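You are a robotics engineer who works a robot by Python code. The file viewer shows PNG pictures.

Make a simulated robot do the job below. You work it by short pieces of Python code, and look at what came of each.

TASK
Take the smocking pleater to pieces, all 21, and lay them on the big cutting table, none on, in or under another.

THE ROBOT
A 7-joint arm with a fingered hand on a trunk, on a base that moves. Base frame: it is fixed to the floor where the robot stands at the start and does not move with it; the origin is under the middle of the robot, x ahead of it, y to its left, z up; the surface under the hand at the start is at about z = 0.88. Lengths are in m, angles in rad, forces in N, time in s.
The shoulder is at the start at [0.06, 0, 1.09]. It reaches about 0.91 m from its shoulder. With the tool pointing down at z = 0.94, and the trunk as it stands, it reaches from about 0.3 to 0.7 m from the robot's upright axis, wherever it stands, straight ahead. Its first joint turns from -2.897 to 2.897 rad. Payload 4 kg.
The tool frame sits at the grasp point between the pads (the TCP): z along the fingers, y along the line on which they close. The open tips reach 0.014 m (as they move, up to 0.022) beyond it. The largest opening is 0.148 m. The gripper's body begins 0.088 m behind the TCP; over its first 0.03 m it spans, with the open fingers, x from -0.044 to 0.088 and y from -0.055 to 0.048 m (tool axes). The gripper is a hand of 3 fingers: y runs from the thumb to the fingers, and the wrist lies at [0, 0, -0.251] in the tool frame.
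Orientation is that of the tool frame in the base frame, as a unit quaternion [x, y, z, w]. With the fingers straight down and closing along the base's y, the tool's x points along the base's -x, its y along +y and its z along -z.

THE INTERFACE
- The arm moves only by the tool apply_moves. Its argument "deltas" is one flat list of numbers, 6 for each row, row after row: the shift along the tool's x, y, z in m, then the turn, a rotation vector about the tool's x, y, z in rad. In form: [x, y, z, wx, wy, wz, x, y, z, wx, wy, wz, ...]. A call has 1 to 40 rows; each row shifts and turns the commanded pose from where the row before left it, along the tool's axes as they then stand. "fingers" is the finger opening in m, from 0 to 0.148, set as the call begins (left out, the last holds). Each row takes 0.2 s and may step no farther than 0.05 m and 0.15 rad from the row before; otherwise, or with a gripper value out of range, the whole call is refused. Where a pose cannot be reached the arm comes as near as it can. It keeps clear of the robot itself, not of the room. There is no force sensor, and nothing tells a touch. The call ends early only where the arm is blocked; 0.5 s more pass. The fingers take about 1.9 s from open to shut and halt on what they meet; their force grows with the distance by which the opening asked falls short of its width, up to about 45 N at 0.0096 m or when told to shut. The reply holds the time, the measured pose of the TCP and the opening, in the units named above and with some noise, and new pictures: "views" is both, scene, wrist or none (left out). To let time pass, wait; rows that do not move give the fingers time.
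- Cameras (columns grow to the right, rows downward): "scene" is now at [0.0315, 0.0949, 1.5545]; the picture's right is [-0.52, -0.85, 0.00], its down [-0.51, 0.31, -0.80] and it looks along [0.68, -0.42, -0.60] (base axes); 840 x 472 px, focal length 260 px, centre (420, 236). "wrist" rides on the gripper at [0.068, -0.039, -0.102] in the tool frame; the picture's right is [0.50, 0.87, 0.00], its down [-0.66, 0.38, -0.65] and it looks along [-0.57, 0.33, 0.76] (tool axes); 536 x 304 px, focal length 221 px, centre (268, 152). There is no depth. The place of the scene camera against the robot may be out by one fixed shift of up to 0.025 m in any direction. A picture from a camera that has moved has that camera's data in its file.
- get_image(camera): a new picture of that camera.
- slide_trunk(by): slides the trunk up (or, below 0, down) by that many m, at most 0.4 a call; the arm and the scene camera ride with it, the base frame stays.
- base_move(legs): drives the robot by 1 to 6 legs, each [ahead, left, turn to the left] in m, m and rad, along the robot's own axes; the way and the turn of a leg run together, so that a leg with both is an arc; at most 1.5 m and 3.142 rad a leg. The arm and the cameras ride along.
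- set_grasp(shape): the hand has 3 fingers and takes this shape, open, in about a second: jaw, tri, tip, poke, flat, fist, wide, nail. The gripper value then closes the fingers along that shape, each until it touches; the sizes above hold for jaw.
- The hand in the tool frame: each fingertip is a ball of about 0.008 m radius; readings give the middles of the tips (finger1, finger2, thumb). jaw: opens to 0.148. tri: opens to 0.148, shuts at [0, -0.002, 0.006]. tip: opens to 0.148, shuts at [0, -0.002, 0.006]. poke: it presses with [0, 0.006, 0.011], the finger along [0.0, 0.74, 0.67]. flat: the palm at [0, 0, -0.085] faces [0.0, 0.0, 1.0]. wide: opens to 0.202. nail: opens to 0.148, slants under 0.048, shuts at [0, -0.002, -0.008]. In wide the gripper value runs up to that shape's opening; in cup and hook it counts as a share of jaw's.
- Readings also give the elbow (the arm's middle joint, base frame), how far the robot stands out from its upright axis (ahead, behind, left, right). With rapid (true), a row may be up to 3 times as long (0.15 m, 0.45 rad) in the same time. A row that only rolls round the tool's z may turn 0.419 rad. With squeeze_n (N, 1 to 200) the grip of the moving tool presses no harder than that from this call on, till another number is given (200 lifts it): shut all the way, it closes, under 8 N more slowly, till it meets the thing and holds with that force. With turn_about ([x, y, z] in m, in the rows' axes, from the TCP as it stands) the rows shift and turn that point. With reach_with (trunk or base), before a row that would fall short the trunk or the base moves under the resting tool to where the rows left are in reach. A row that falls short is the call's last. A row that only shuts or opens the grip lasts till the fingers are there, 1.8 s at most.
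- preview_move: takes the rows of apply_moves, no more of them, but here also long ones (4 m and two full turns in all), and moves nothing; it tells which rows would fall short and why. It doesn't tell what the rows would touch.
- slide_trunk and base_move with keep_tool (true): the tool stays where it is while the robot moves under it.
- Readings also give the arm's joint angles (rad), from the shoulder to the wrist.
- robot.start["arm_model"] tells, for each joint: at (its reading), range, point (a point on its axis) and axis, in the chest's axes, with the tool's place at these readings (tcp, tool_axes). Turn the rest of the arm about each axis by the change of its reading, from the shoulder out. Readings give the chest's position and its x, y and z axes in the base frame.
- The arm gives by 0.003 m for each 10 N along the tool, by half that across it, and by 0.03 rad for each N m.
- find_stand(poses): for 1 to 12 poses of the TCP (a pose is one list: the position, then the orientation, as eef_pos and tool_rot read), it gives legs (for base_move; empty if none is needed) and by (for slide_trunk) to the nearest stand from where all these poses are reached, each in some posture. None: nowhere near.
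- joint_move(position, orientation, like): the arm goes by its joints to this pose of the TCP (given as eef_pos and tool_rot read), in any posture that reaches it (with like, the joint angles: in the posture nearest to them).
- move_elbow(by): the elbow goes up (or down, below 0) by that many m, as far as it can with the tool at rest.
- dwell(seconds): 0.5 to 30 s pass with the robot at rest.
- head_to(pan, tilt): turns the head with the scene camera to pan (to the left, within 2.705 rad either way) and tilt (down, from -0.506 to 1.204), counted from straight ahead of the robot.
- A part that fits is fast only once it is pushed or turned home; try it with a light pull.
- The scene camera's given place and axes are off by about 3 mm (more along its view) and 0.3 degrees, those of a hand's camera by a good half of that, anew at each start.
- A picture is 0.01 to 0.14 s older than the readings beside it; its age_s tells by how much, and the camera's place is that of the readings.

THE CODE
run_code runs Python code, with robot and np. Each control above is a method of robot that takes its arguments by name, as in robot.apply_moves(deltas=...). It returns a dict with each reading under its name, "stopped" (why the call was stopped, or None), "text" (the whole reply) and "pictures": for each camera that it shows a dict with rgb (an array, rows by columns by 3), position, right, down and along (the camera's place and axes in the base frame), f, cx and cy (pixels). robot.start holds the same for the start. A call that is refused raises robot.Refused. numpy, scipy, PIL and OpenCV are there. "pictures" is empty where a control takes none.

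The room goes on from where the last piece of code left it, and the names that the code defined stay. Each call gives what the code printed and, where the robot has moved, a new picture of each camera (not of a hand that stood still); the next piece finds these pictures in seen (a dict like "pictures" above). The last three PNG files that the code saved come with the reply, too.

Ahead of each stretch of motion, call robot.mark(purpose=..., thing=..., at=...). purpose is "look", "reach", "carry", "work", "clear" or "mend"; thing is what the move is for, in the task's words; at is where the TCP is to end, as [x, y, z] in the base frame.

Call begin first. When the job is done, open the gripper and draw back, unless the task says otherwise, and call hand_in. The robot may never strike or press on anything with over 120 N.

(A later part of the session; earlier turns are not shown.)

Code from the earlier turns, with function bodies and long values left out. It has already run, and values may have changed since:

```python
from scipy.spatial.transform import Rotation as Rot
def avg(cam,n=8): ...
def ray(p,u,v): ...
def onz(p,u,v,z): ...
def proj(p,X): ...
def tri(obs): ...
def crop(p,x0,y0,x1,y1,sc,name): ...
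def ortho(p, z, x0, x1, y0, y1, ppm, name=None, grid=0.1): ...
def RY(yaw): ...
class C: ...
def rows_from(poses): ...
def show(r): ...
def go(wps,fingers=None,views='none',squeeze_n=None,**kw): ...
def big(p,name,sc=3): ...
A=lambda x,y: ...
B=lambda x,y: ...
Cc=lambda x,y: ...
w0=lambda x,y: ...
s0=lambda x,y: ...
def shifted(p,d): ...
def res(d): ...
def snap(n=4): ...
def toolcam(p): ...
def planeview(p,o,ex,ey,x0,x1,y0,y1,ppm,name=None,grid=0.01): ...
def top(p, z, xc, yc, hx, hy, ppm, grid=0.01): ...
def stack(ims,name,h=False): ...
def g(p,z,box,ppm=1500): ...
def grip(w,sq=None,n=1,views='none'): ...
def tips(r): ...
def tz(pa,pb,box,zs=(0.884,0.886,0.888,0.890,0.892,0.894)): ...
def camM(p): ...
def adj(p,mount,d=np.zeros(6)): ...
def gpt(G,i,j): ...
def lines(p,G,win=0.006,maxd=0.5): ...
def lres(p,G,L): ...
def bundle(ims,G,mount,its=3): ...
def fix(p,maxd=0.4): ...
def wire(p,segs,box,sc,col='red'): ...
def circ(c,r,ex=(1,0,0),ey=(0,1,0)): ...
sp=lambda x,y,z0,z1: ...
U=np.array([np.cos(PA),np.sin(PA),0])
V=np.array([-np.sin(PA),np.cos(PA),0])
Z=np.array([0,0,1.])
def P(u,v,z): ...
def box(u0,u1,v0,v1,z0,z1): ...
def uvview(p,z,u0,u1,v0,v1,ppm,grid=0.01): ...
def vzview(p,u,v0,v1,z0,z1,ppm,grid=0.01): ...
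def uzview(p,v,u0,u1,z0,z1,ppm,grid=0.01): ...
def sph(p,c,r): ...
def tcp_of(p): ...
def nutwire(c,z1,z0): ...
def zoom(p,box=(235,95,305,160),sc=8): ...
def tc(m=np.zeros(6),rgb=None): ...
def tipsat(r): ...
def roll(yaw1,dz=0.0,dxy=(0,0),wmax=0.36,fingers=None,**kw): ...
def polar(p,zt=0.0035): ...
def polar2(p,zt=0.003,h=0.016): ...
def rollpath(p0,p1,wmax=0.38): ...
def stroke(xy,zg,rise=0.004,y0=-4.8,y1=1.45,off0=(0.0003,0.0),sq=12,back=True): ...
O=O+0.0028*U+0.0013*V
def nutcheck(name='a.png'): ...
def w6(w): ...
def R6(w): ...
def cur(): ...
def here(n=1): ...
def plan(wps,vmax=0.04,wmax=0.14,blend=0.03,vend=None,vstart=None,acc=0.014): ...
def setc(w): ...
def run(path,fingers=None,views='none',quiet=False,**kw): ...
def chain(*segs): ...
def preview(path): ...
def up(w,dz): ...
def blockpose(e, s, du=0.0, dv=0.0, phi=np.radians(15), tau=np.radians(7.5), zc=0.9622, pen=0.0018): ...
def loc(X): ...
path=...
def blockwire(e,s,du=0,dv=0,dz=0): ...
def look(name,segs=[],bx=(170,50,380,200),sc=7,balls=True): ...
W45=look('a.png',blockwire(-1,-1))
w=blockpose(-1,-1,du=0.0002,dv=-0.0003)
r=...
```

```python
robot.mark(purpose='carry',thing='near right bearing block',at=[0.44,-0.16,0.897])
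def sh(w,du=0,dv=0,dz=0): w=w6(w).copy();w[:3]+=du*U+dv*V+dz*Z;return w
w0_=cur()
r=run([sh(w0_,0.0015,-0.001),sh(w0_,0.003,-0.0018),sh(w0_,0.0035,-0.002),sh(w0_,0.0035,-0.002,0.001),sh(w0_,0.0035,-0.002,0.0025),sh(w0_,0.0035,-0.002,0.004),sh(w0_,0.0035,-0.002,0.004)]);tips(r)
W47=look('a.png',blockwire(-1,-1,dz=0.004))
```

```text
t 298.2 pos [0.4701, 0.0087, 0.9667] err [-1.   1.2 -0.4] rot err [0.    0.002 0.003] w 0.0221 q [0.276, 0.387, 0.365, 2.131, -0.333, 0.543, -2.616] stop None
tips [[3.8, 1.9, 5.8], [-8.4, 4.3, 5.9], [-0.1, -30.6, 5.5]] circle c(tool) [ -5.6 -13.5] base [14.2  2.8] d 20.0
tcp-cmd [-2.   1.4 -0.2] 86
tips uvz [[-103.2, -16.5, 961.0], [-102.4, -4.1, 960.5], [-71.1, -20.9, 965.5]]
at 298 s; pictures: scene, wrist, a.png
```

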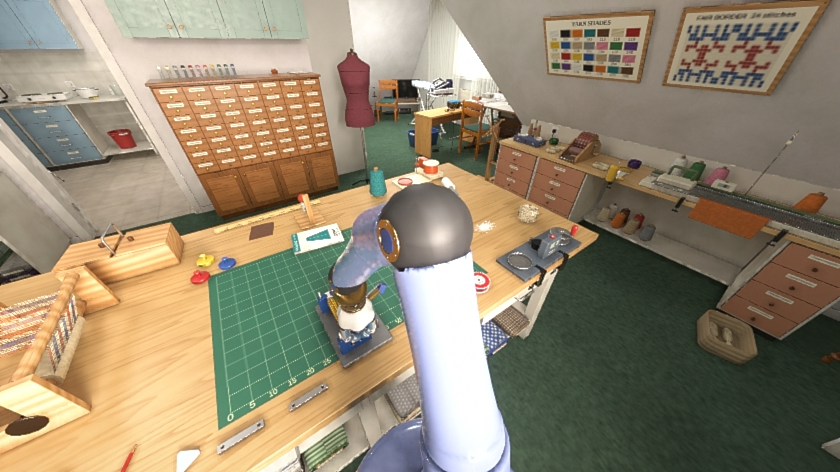

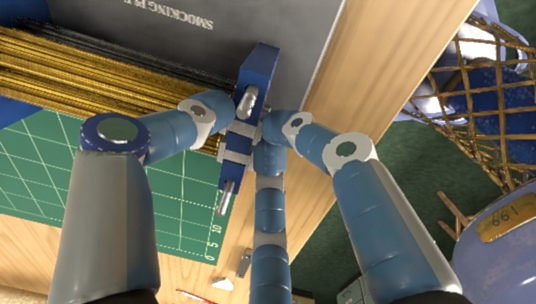

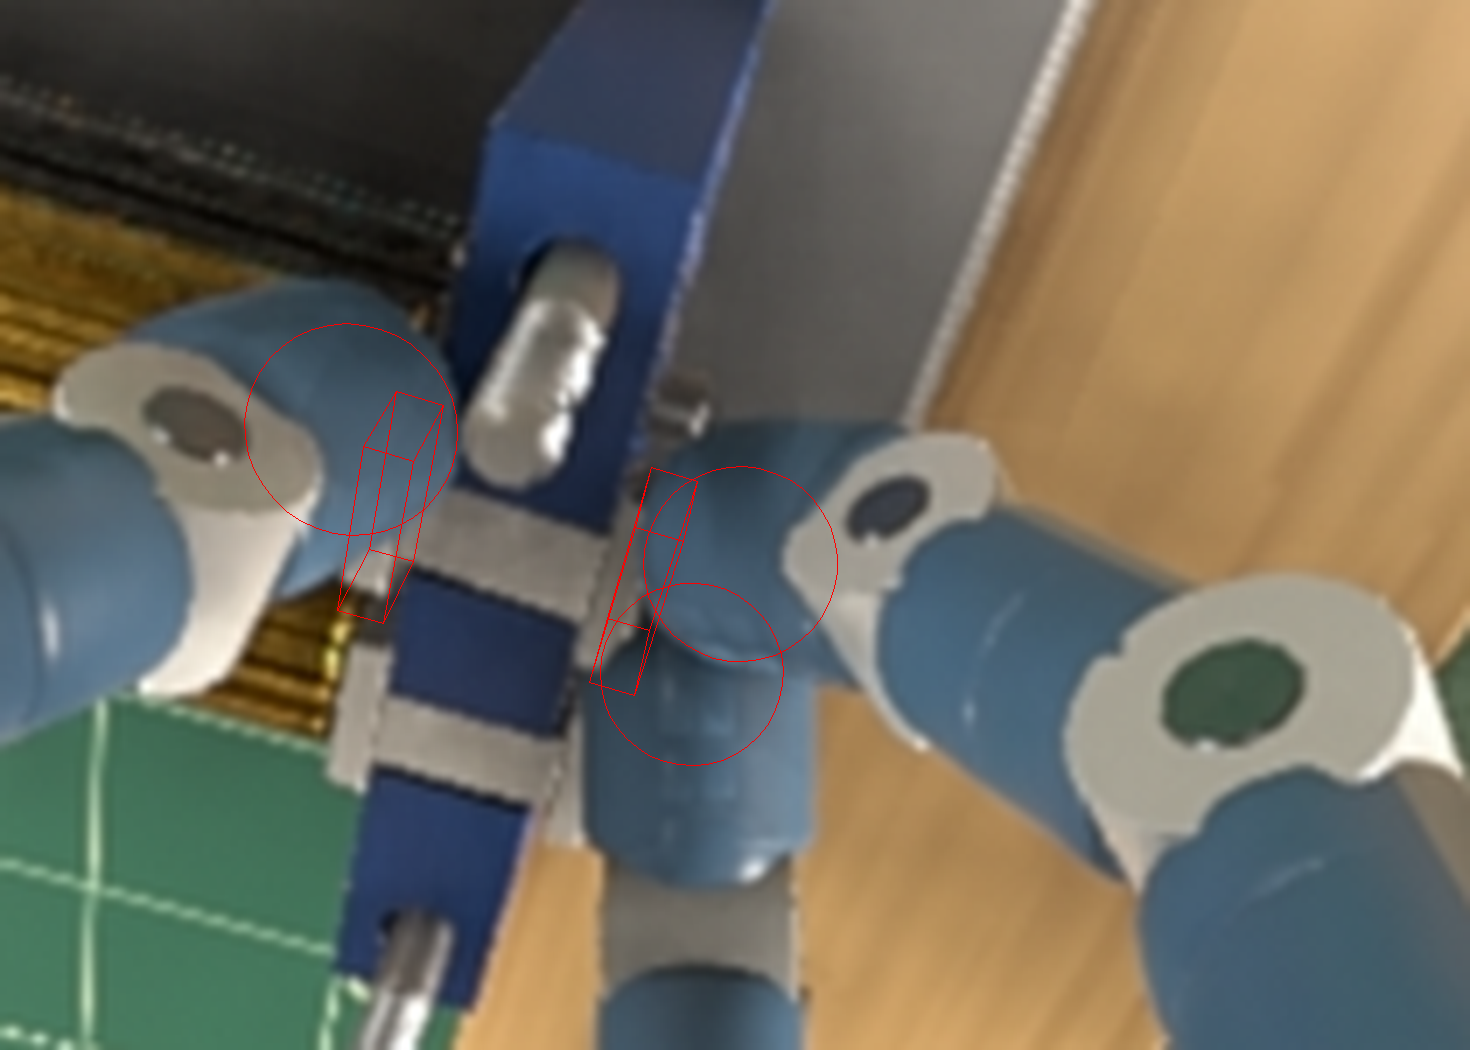

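```python
w=blockpose(-1,-1,du=0.0021,dv=-0.0024,zc=0.9608,tau=np.radians(9.5))
robot.mark(purpose='mend',thing='near right bearing block',at=list(w[:3]))
r=grip(0.070)
r=run([(cur()+w)/2,w,w]);tips(r)
W48=look('a.png',blockwire(-1,-1)+box(-0.093,-0.077,-0.046,0.046,0.897,0.961))
print('cmd tips',[loc(w[:3]+R6(w).apply(t)).round(1) for t in r['fingertips']])
```

```text
t 300.4 pos [0.4708, 0.0082, 0.9665] err [-0.3  0.7 -0.6] rot err [-0.    -0.001  0.001] w 0.0696 q [0.278, 0.389, 0.365, 2.129, -0.333, 0.541, -2.616] stop None
tips [[36.9, 21.4, 5.2], [-38.1, 20.6, 5.4], [-0.1, -43.1, 6.1]] circle c(tool) [-0.4 -0.1] base [0.2 0.4] d 70.0
t 301.3 pos [0.47, 0.0087, 0.9601] err [ 0.7  1.4 -0.2] rot err [-0.002  0.002  0.002] w 0.0694 q [0.255, 0.386, 0.342, 2.166, -0.368, 0.476, -2.578] stop None
tips [[36.9, 21.4, 5.2], [-38.1, 20.6, 5.4], [-0.1, -43.1, 6.1]] circle c(tool) [-0.4 -0.1] base [0.2 0.4] d 70.0
tcp-cmd [0.1 1.  0.1] 97
tips uvz [[-130.0, -44.2, 951.8], [-110.0, 28.1, 951.7], [-58.8, -24.7, 961.5]]
cmd tips [array([-130.2,  -45.1,  951.7]), array([-110. ,   27.2,  951.6]), array([-59. , -25.8, 961.4])]
at 301 s; pictures: scene, wrist, a.png
```

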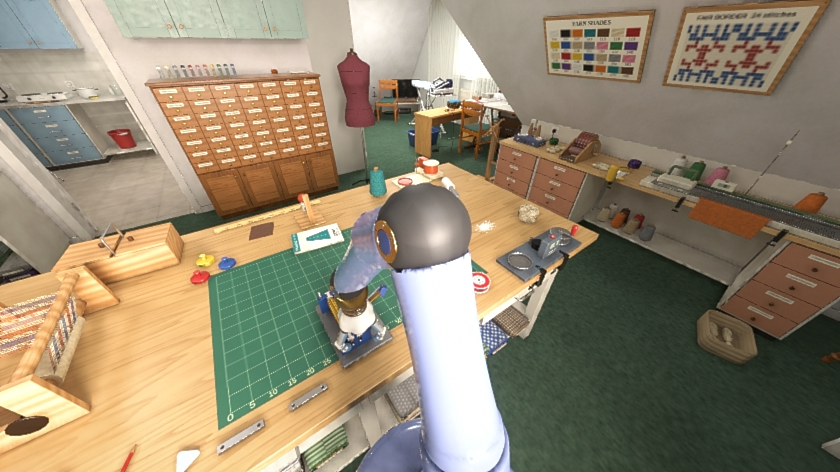

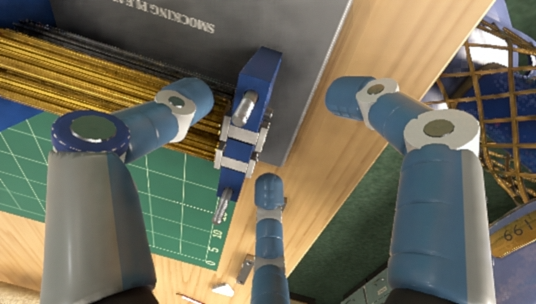

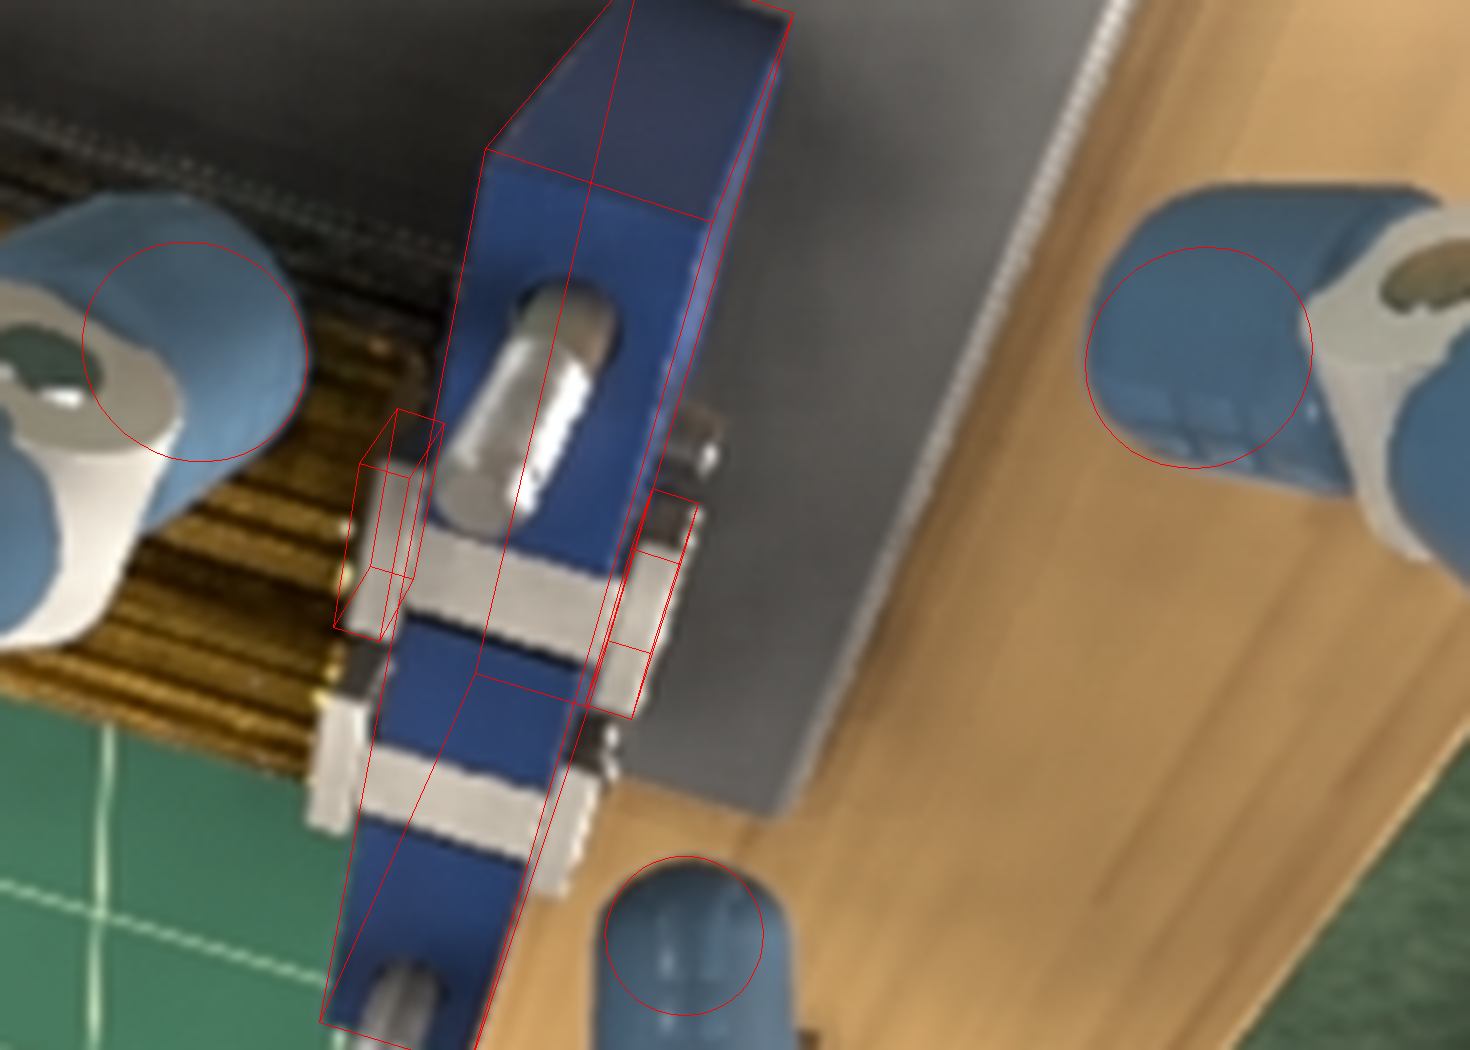

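```python
w=sh(cur(),0,-0.0008)
r=run([w,w,w],fingers=0.0,squeeze_n=4);tips(r)
if abs(r['fingertips'][0][0])>0.012: r=grip(0.0,4,n=2)
W49=look('a.png',blockwire(-1,-1))
```

```text
t 304.6 pos [0.4695, 0.007, 0.9579] err [ 0.1  0.5 -2.4] rot err [ 0.    -0.001  0.003] w 0.026 q [0.257, 0.384, 0.34, 2.169, -0.368, 0.475, -2.58] stop None
tips [[4.5, 2.8, 5.2], [-10.9, 7.3, 4.7], [0.4, -31.7, 6.2]] circle c(tool) [ -8.5 -13.1] base [14.4  5.8] d 25.2
tcp-cmd [-0.8  0.8 -0.8] 84
tips uvz [[-104.8, -18.5, 954.0], [-105.1, -2.5, 953.7], [-70.7, -23.4, 958.7]]
at 305 s; pictures: scene, wrist, a.png
```

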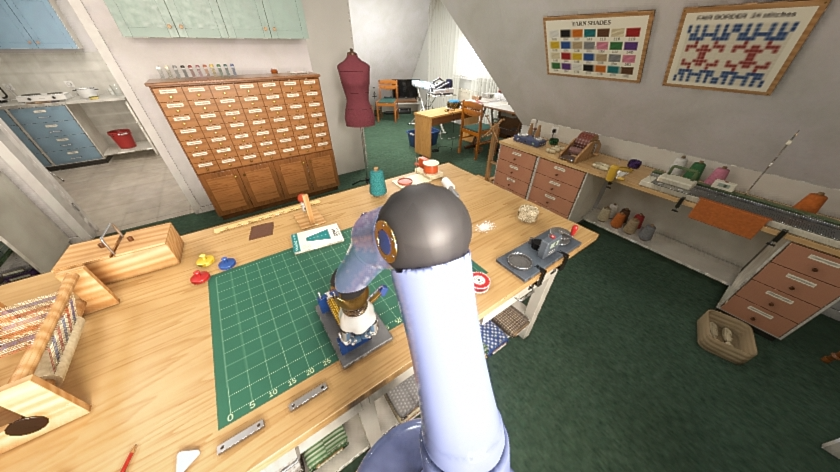

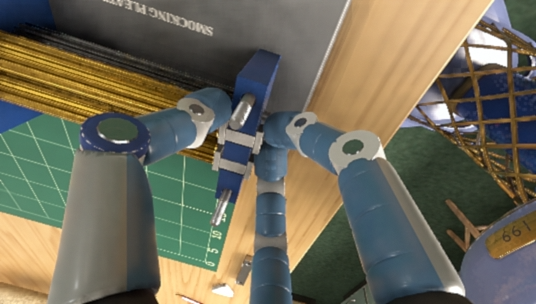

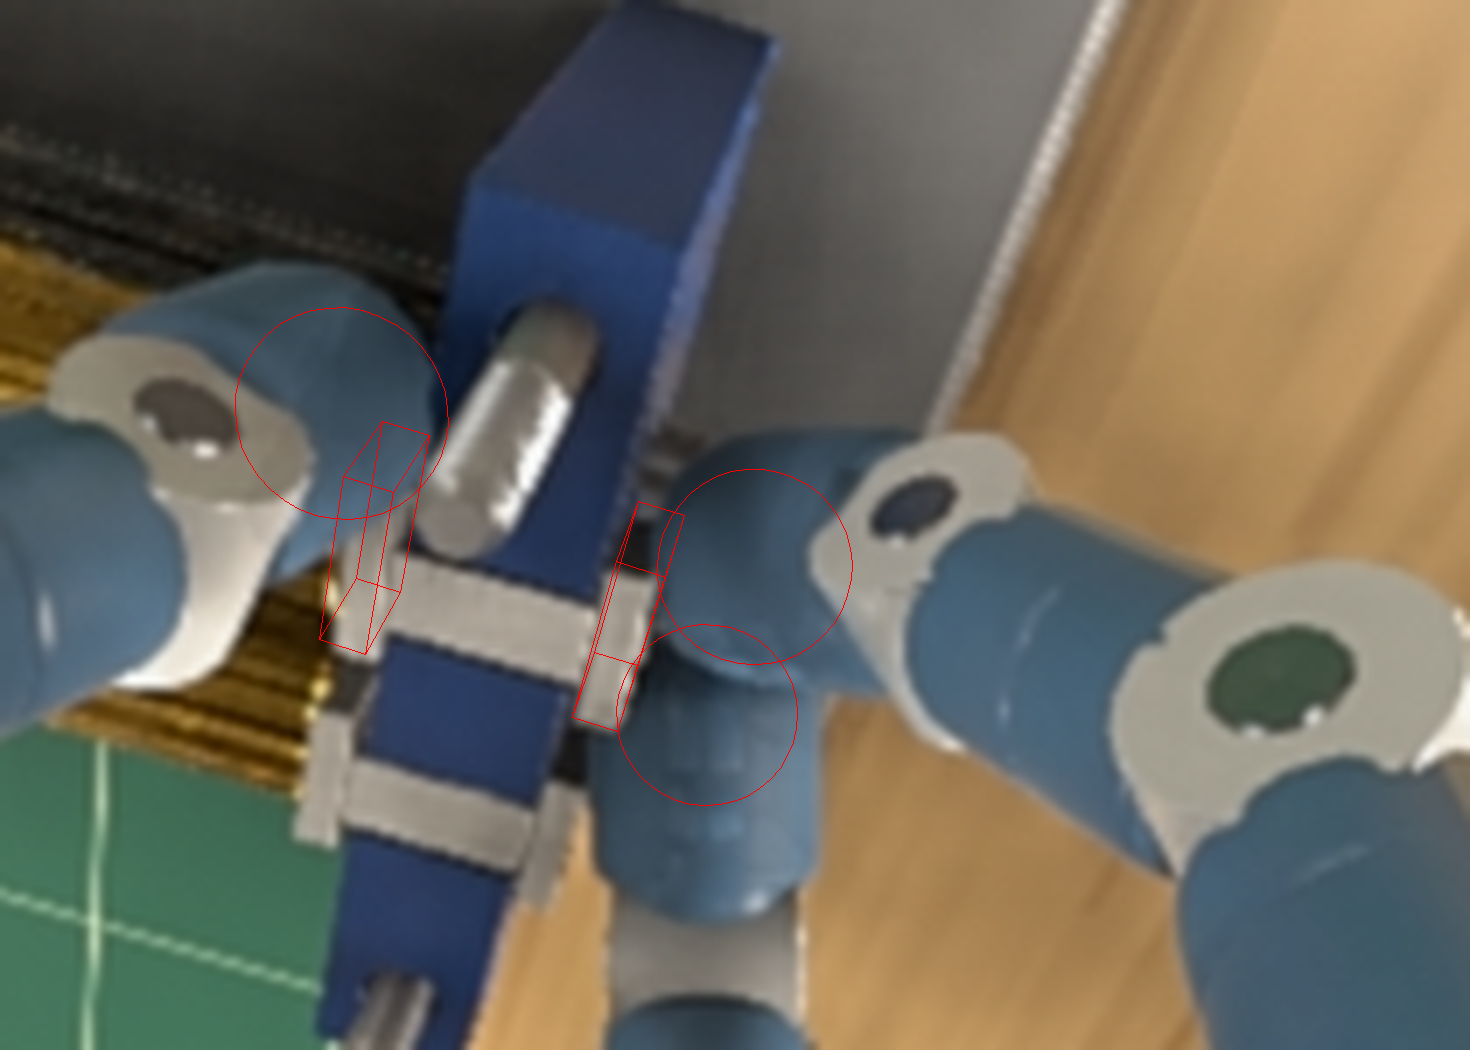

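```python
robot.mark(purpose='carry',thing='near right bearing block',at=[0.44,-0.16,0.897])
w=cur()
r=run([up(w,z) for z in(0.001,0.002,0.003,0.004,0.005,0.005)]);tips(r)
W50=look('a.png',blockwire(-1,-1,dz=0.005))
```

```text
t 306.0 pos [0.4696, 0.0071, 0.9643] err [ 0.2  0.6 -1. ] rot err [0.001 0.002 0.003] w 0.026 q [0.264, 0.375, 0.347, 2.162, -0.36, 0.49, -2.587] stop None
tips [[3.3, 1.6, 5.5], [-10.5, 5.6, 5.3], [0.5, -29.7, 4.8]] circle c(tool) [ -8.4 -13.1] base [14.3  5.7] d 21.7
tcp-cmd [-0.2  0.8 -1.3] 84
tips uvz [[-102.7, -17.7, 958.4], [-103.0, -3.3, 957.9], [-72.3, -22.9, 964.2]]
at 306 s; pictures: scene, wrist, a.png
```

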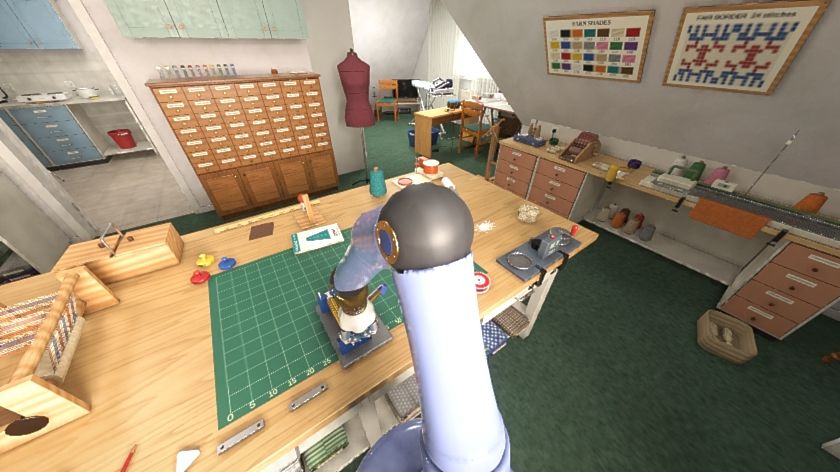

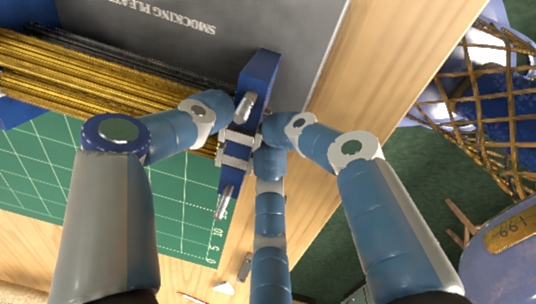

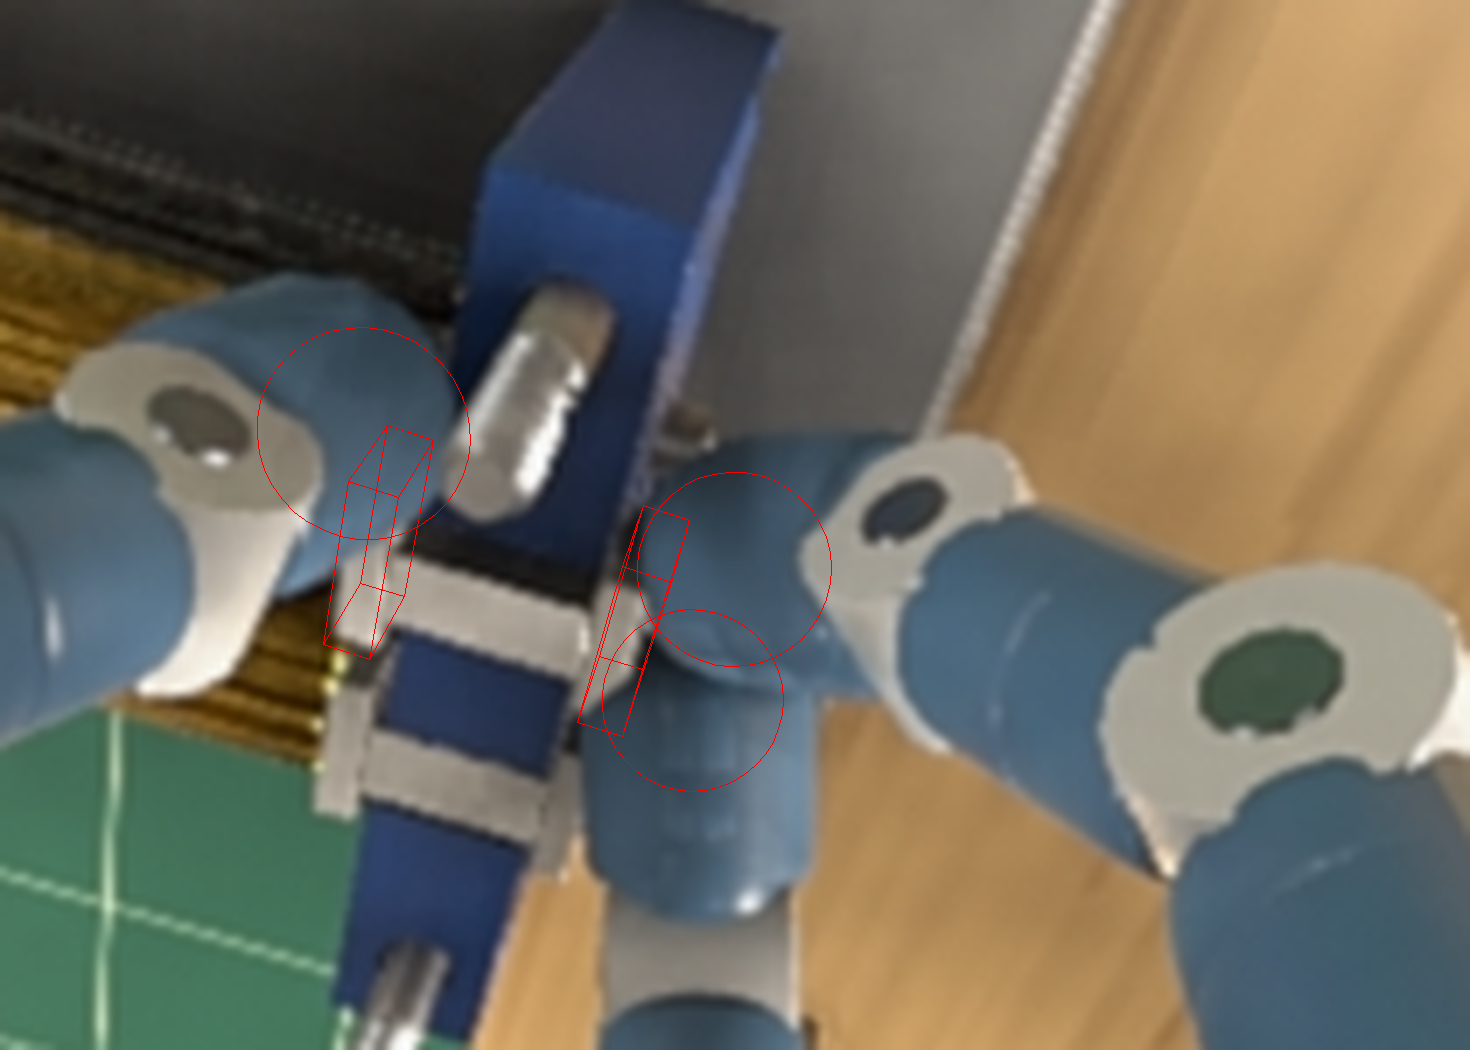

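```python
w=blockpose(-1,-1,du=0.0015,dv=-0.0024,phi=np.radians(10),zc=0.9612,tau=np.radians(9.5))
robot.mark(purpose='mend',thing='near right bearing block',at=list(w[:3]))
c=cur();r=run([up(c,-0.002),up(c,-0.004)],quiet=True)
r=grip(0.070)
c=cur();r=run([(c+w)/2,w,w]);tips(r)
W51=look('a.png',blockwire(-1,-1))
print('cmd tips',[loc(w[:3]+R6(w).apply(t)).round(1) for t in r['fingertips']])
```

```text
t 308.8 pos [0.4697, 0.0072, 0.96] err [ 0.3  0.7 -1.3] rot err [ 0.    -0.001  0.005] w 0.0707 q [0.258, 0.382, 0.344, 2.166, -0.368, 0.478, -2.58] stop None
tips [[37.2, 21.0, 5.5], [-36.4, 21.1, 4.6], [0.8, -43.1, 6.3]] circle c(tool) [ 0.4 -0.5] base [ 0.4 -0.5] d 69.3
t 309.5 pos [0.4687, 0.0081, 0.9599] err [-0.6  0.5 -0.8] rot err [-0.002  0.001  0.   ] w 0.0707 q [0.293, 0.386, 0.377, 2.169, -0.37, 0.473, -2.665] stop None
tips [[37.2, 21.0, 5.5], [-36.4, 21.1, 4.6], [0.8, -43.1, 6.3]] circle c(tool) [ 0.4 -0.5] base [ 0.4 -0.4] d 69.3
tcp-cmd [-0.1  0.9 -0.2] 85
tips uvz [[-127.0, -46.7, 951.7], [-114.4, 25.8, 952.5], [-58.3, -21.9, 961.5]]
cmd tips [array([-127. ,  -47.6,  951.9]), array([-114.4,   24.9,  952.7]), array([-58.3, -22.8, 961.6])]
at 310 s; pictures: scene, wrist, a.png
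```

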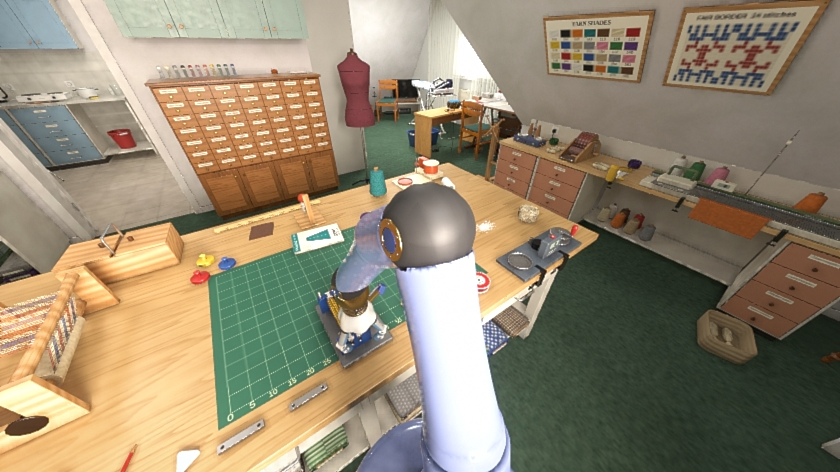

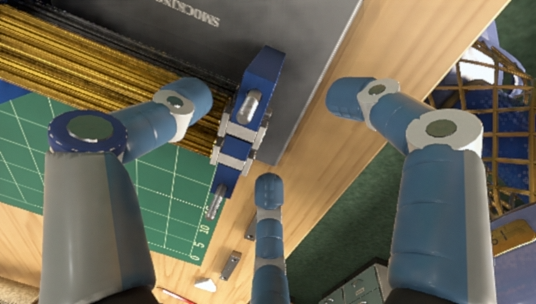

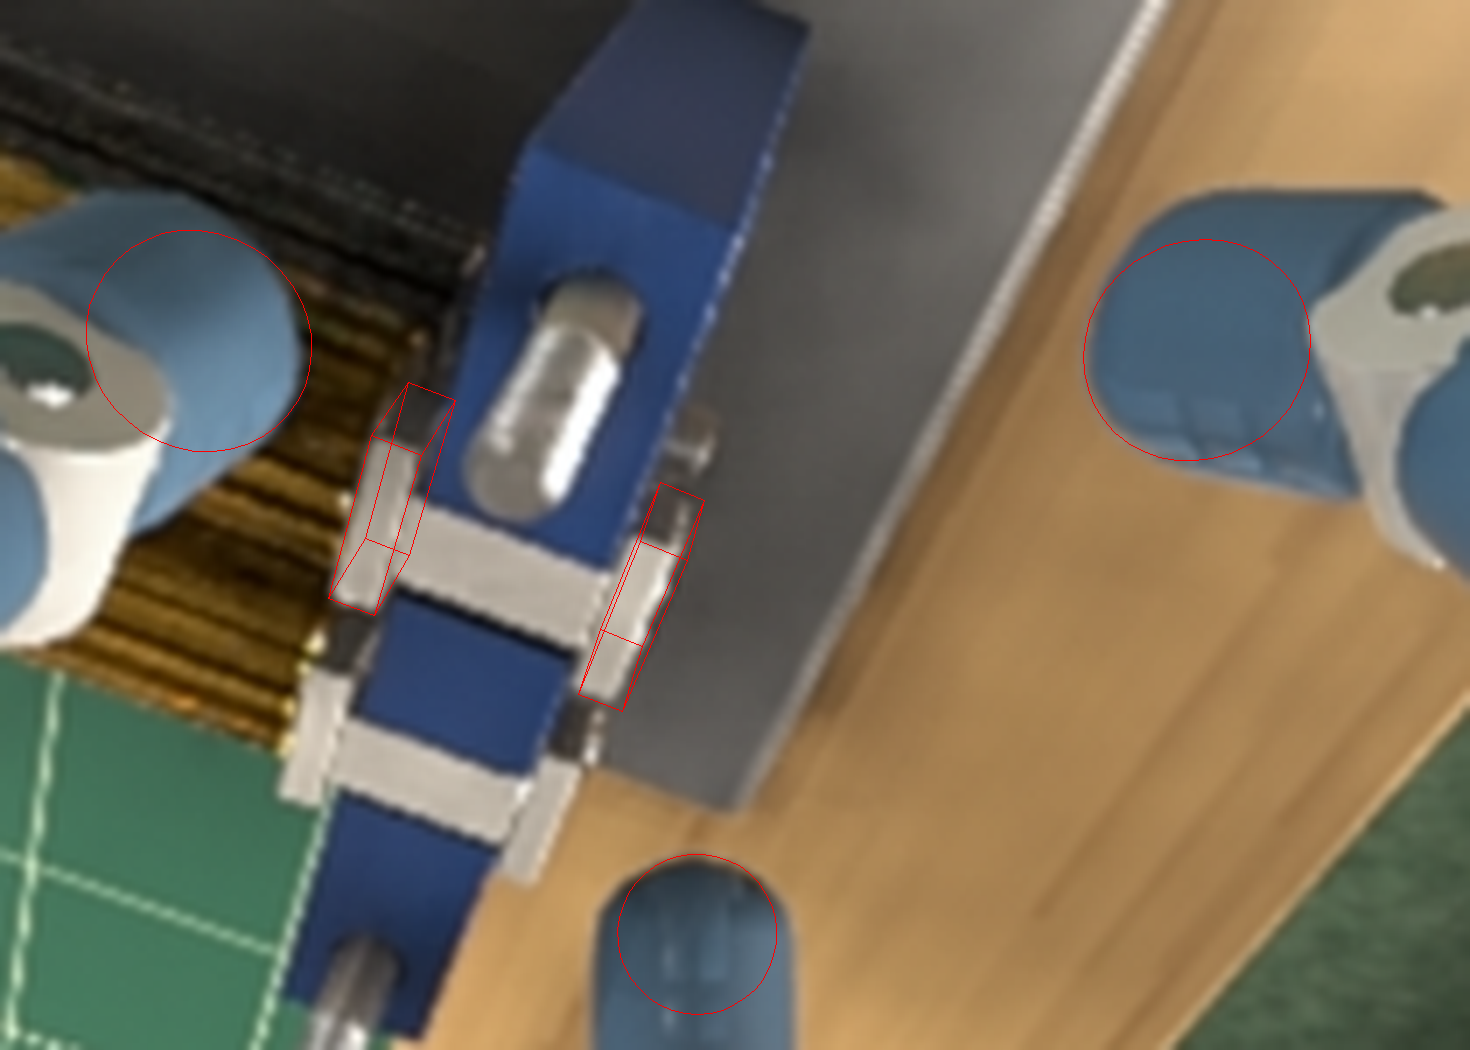

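```python
r=grip(0.0,4,n=2)
if abs(r['fingertips'][0][0])>0.012: r=grip(0.0,4,n=2)
W52=look('a.png',blockwire(-1,-1))
```

```text
t 313.0 pos [0.4684, 0.0075, 0.9605] err [-0.9 -0.1 -0.2] rot err [-0.002 -0.004 -0.005] w 0.0239 q [0.293, 0.38, 0.374, 2.175, -0.372, 0.469, -2.66] stop None
tips [[5.9, 3.0, 6.0], [-7.9, 5.6, 8.6], [0.7, -35.0, 6.8]] circle c(tool) [ -4.6 -14.9] base [15.1  3. ] d 25.6
tcp-cmd [-0.8 -1.1  1.6] 85
tips uvz [[-104.9, -20.9, 955.9], [-104.5, -7.0, 952.9], [-66.9, -22.5, 961.6]]
at 313 s; pictures: scene, wrist, a.png
```

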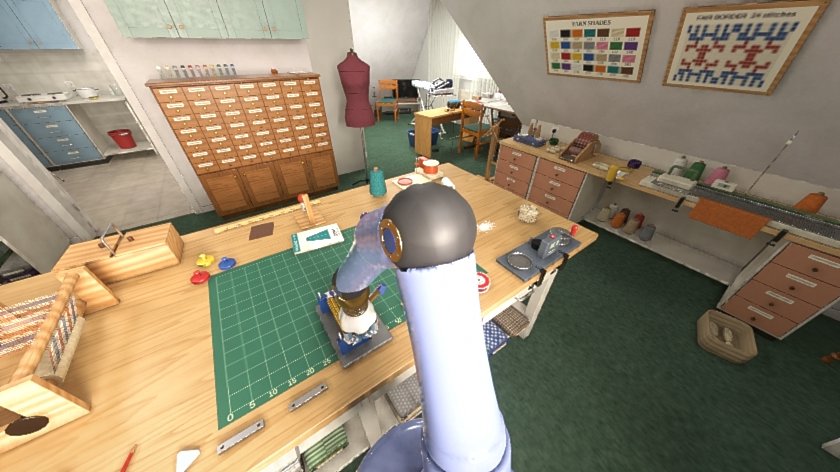

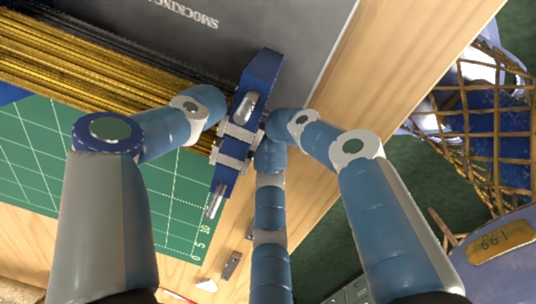

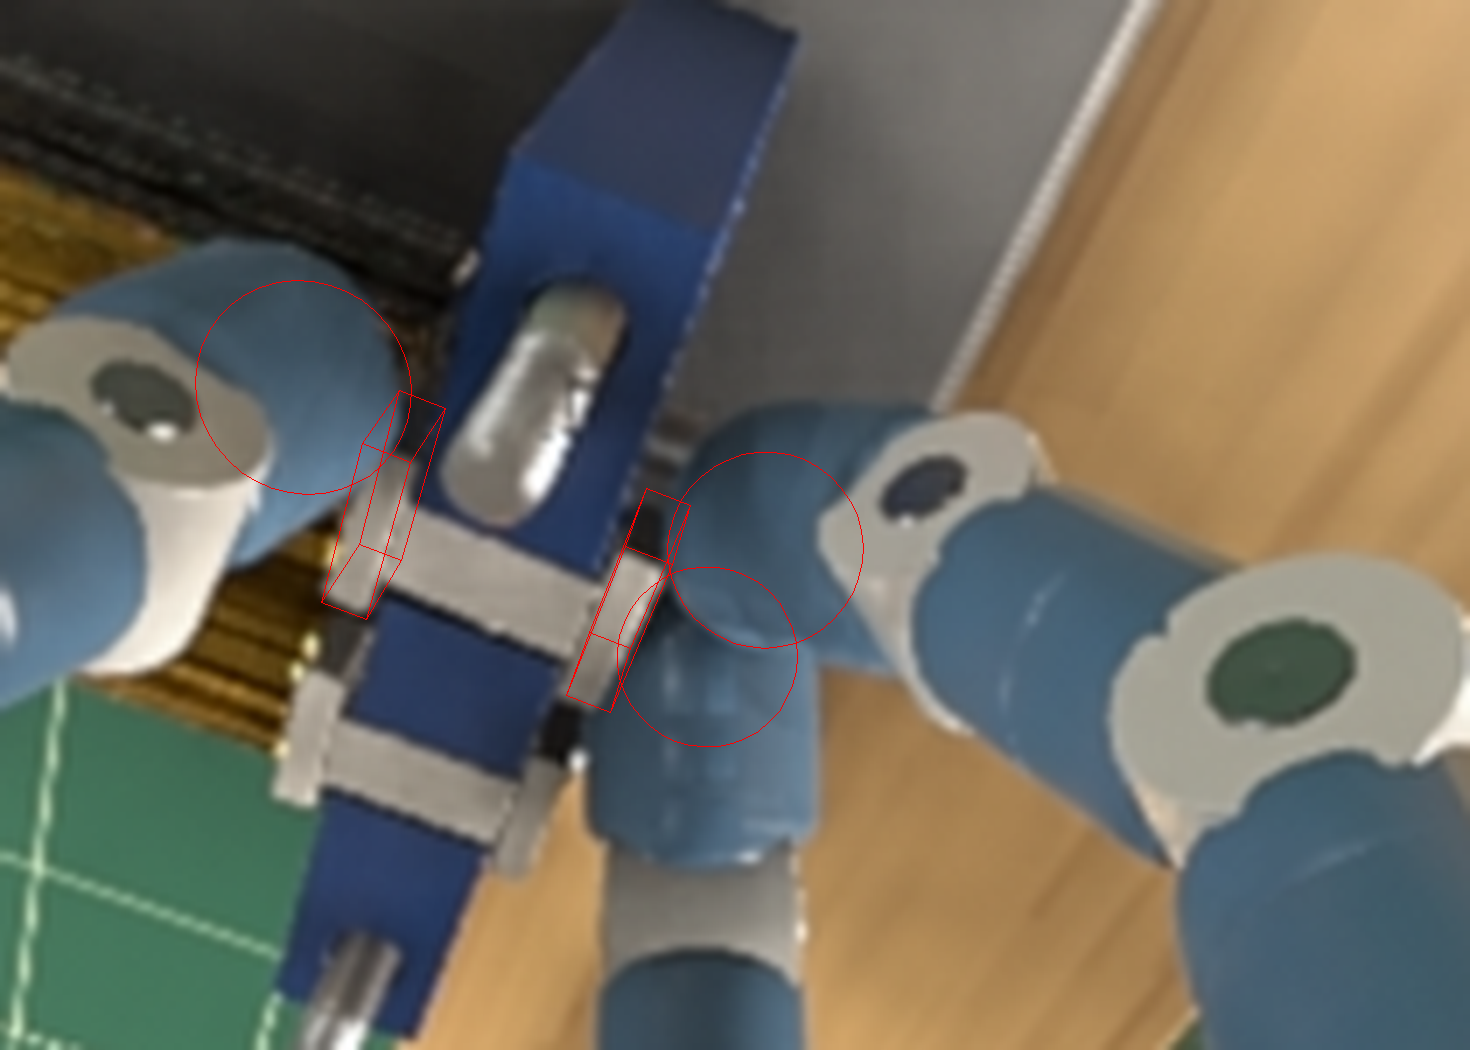

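```python
robot.mark(purpose='carry',thing='near right bearing block',at=[0.44,-0.16,0.897])
w=cur()
r=run([sh(w,0,dv,z) for dv,z in((-.0006,.0012),(-.0011,0.0024),(-.0012,0.0036),(-.0012,0.0048),(-.0012,0.006),(-.0012,0.006))]);tips(r)
W53=look('a.png',blockwire(-1,-1,dz=0.0045))
```

```text
t 314.7 pos [0.467, 0.0069, 0.9674] err [-2.4  0.5  0.7] rot err [-0.002 -0.001  0.   ] w 0.0202 q [0.312, 0.368, 0.391, 2.171, -0.356, 0.487, -2.686] stop None
tips [[3.8, 0.7, 5.4], [-8.0, 3.5, 6.5], [-0.5, -28.8, 5.2]] circle c(tool) [ -5.7 -13. ] base [13.3  4.2] d 17.3
tcp-cmd [-1.7 -0.1  0.4] 84
tips uvz [[-103.2, -19.4, 961.7], [-103.7, -7.3, 960.1], [-73.8, -20.1, 966.8]]
at 315 s; pictures: scene, wrist, a.png
```

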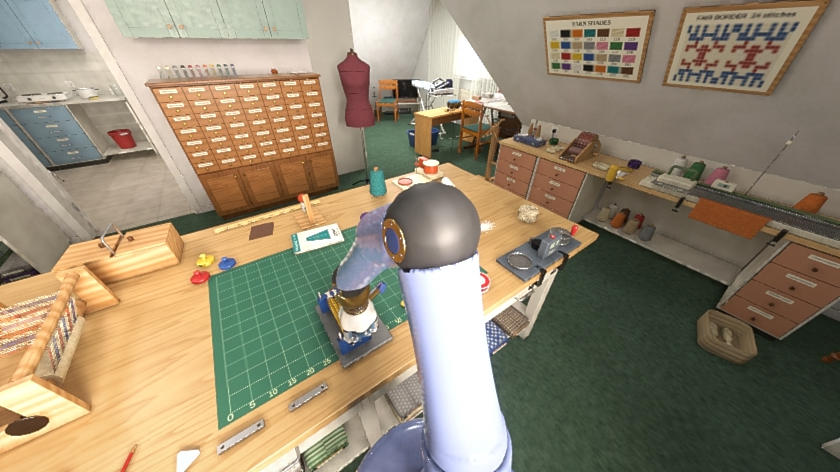

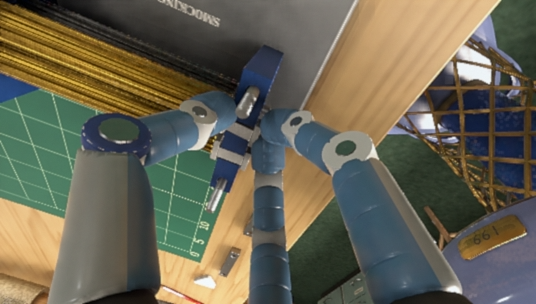

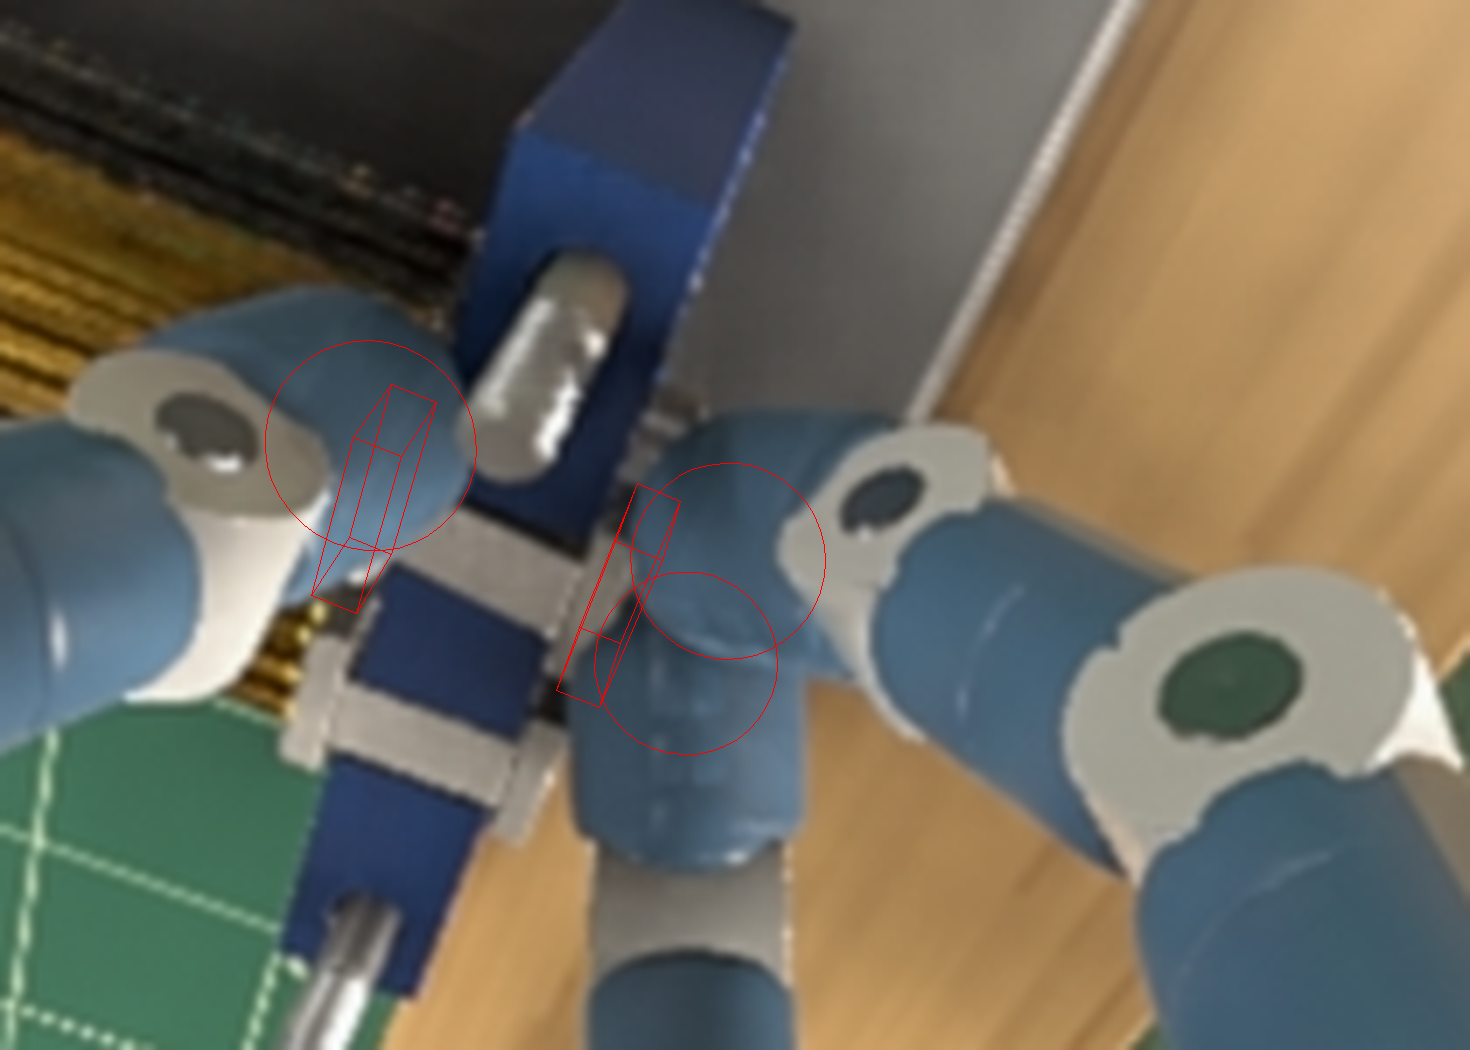

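```python
RF=0.0127
def cradle(e,s,uf=0.067,zf=0.962,tilt=8.3,dv=0.0,k=0):
    # outer pusher on the flange face; the two other tips at |u|=uf, height zf. k: which digit pushes (0 thumb)
    d=e*U;yaw=np.arctan2(d[1],d[0])-1.5*np.pi+k*2*np.pi/3
    while yaw<-4.7: yaw+=2*np.pi
    tv=-np.cross(d,Z)*np.radians(tilt);w=np.r_[0,0,0,yaw,tv[:2]];Rt=Rot.from_rotvec(tv)
    w[:3]=P(e*uf,s*0.0115+dv,zf)-Rt.apply(-d*RF/2-0.006*Z);return w
def tipsin(w,rt,rf): return [loc(w[:3]+R6(w).apply(t)).round(1).tolist() for t in([rf*.866,rf/2,0.006],[-rf*.866,rf/2,0.006],[0,-rt,0.006])]
wc=cradle(-1,-1,uf=0.0635,zf=0.9655,tilt=13);wf=cradle(-1,-1)
print(wc,tipsin(wc,0.037,0.037),tipsin(wc,0.0335,0.0266),tipsin(wc,0.0335,RF),tipsin(wf,0.0305,RF),sep='\n')
robot.mark(purpose='mend',thing='near right bearing block',at=list(wc[:3]))
r=grip(0.058)
c=cur();a=up(c,0.045);a[3]-=0.1;b=up(wc,0.04);b[3]+=0.1
r=run(chain(dict(wps=[a,b,wc],blend=[0.012,0.012],wmax=0.147,acc=0.008,vstart=0.006,vend=0.003)),fingers=0.058);tips(r)
W54=look('a.png',blockwire(-1,-1)+box(-0.093,-0.077,-0.046,0.046,0.961,0.961))
```

```text
[ 0.4991  0.0124  0.9699 -1.5062  0.0146 -0.2264]
[[-51.7, 20.5, 968.2], [-51.7, -43.5, 968.2], [-105.7, -11.5, 955.7]]
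[[-56.7, 11.5, 967.1], [-56.7, -34.5, 967.1], [-102.3, -11.5, 956.5]]
[[-63.5, -0.5, 965.5], [-63.5, -22.5, 965.5], [-102.3, -11.5, 956.5]]
[[-67.0, -0.5, 962.0], [-67.0, -22.5, 962.0], [-103.5, -11.5, 956.7]]
t 315.7 pos [0.4693, 0.0065, 0.9672] err [-0.1  0.1  0.5] rot err [-0.004 -0.003  0.003] w 0.0569 q [0.311, 0.37, 0.391, 2.171, -0.358, 0.487, -2.686] stop None
tips [[30.2, 17.0, 5.8], [-32.8, 18.0, 5.6], [-0.3, -37.1, 5.2]] circle c(tool) [-1.6 -0.7] base [0.9 1.5] d 56.8
t 321.4 pos [0.4991, 0.0137, 0.9695] err [ 0.   1.3 -0.4] rot err [ 0.    -0.001 -0.002] w 0.0568 q [-0.159, 0.382, -0.152, 2.112, 0.154, 0.428, -0.175] stop None
tips [[31.8, 18.3, 6.6], [-32.8, 18.0, 5.6], [-0.3, -37.1, 5.2]] circle c(tool) [-0.4 -0. ] base [-0.  -0.4] d 58.1
tcp-cmd [0.6 0.5 0.6] 129
tips uvz [[-51.0, 20.7, 968.2], [-51.7, -43.9, 969.2], [-105.4, -11.3, 957.1]]
at 321 s; pictures: scene, wrist, a.png
```

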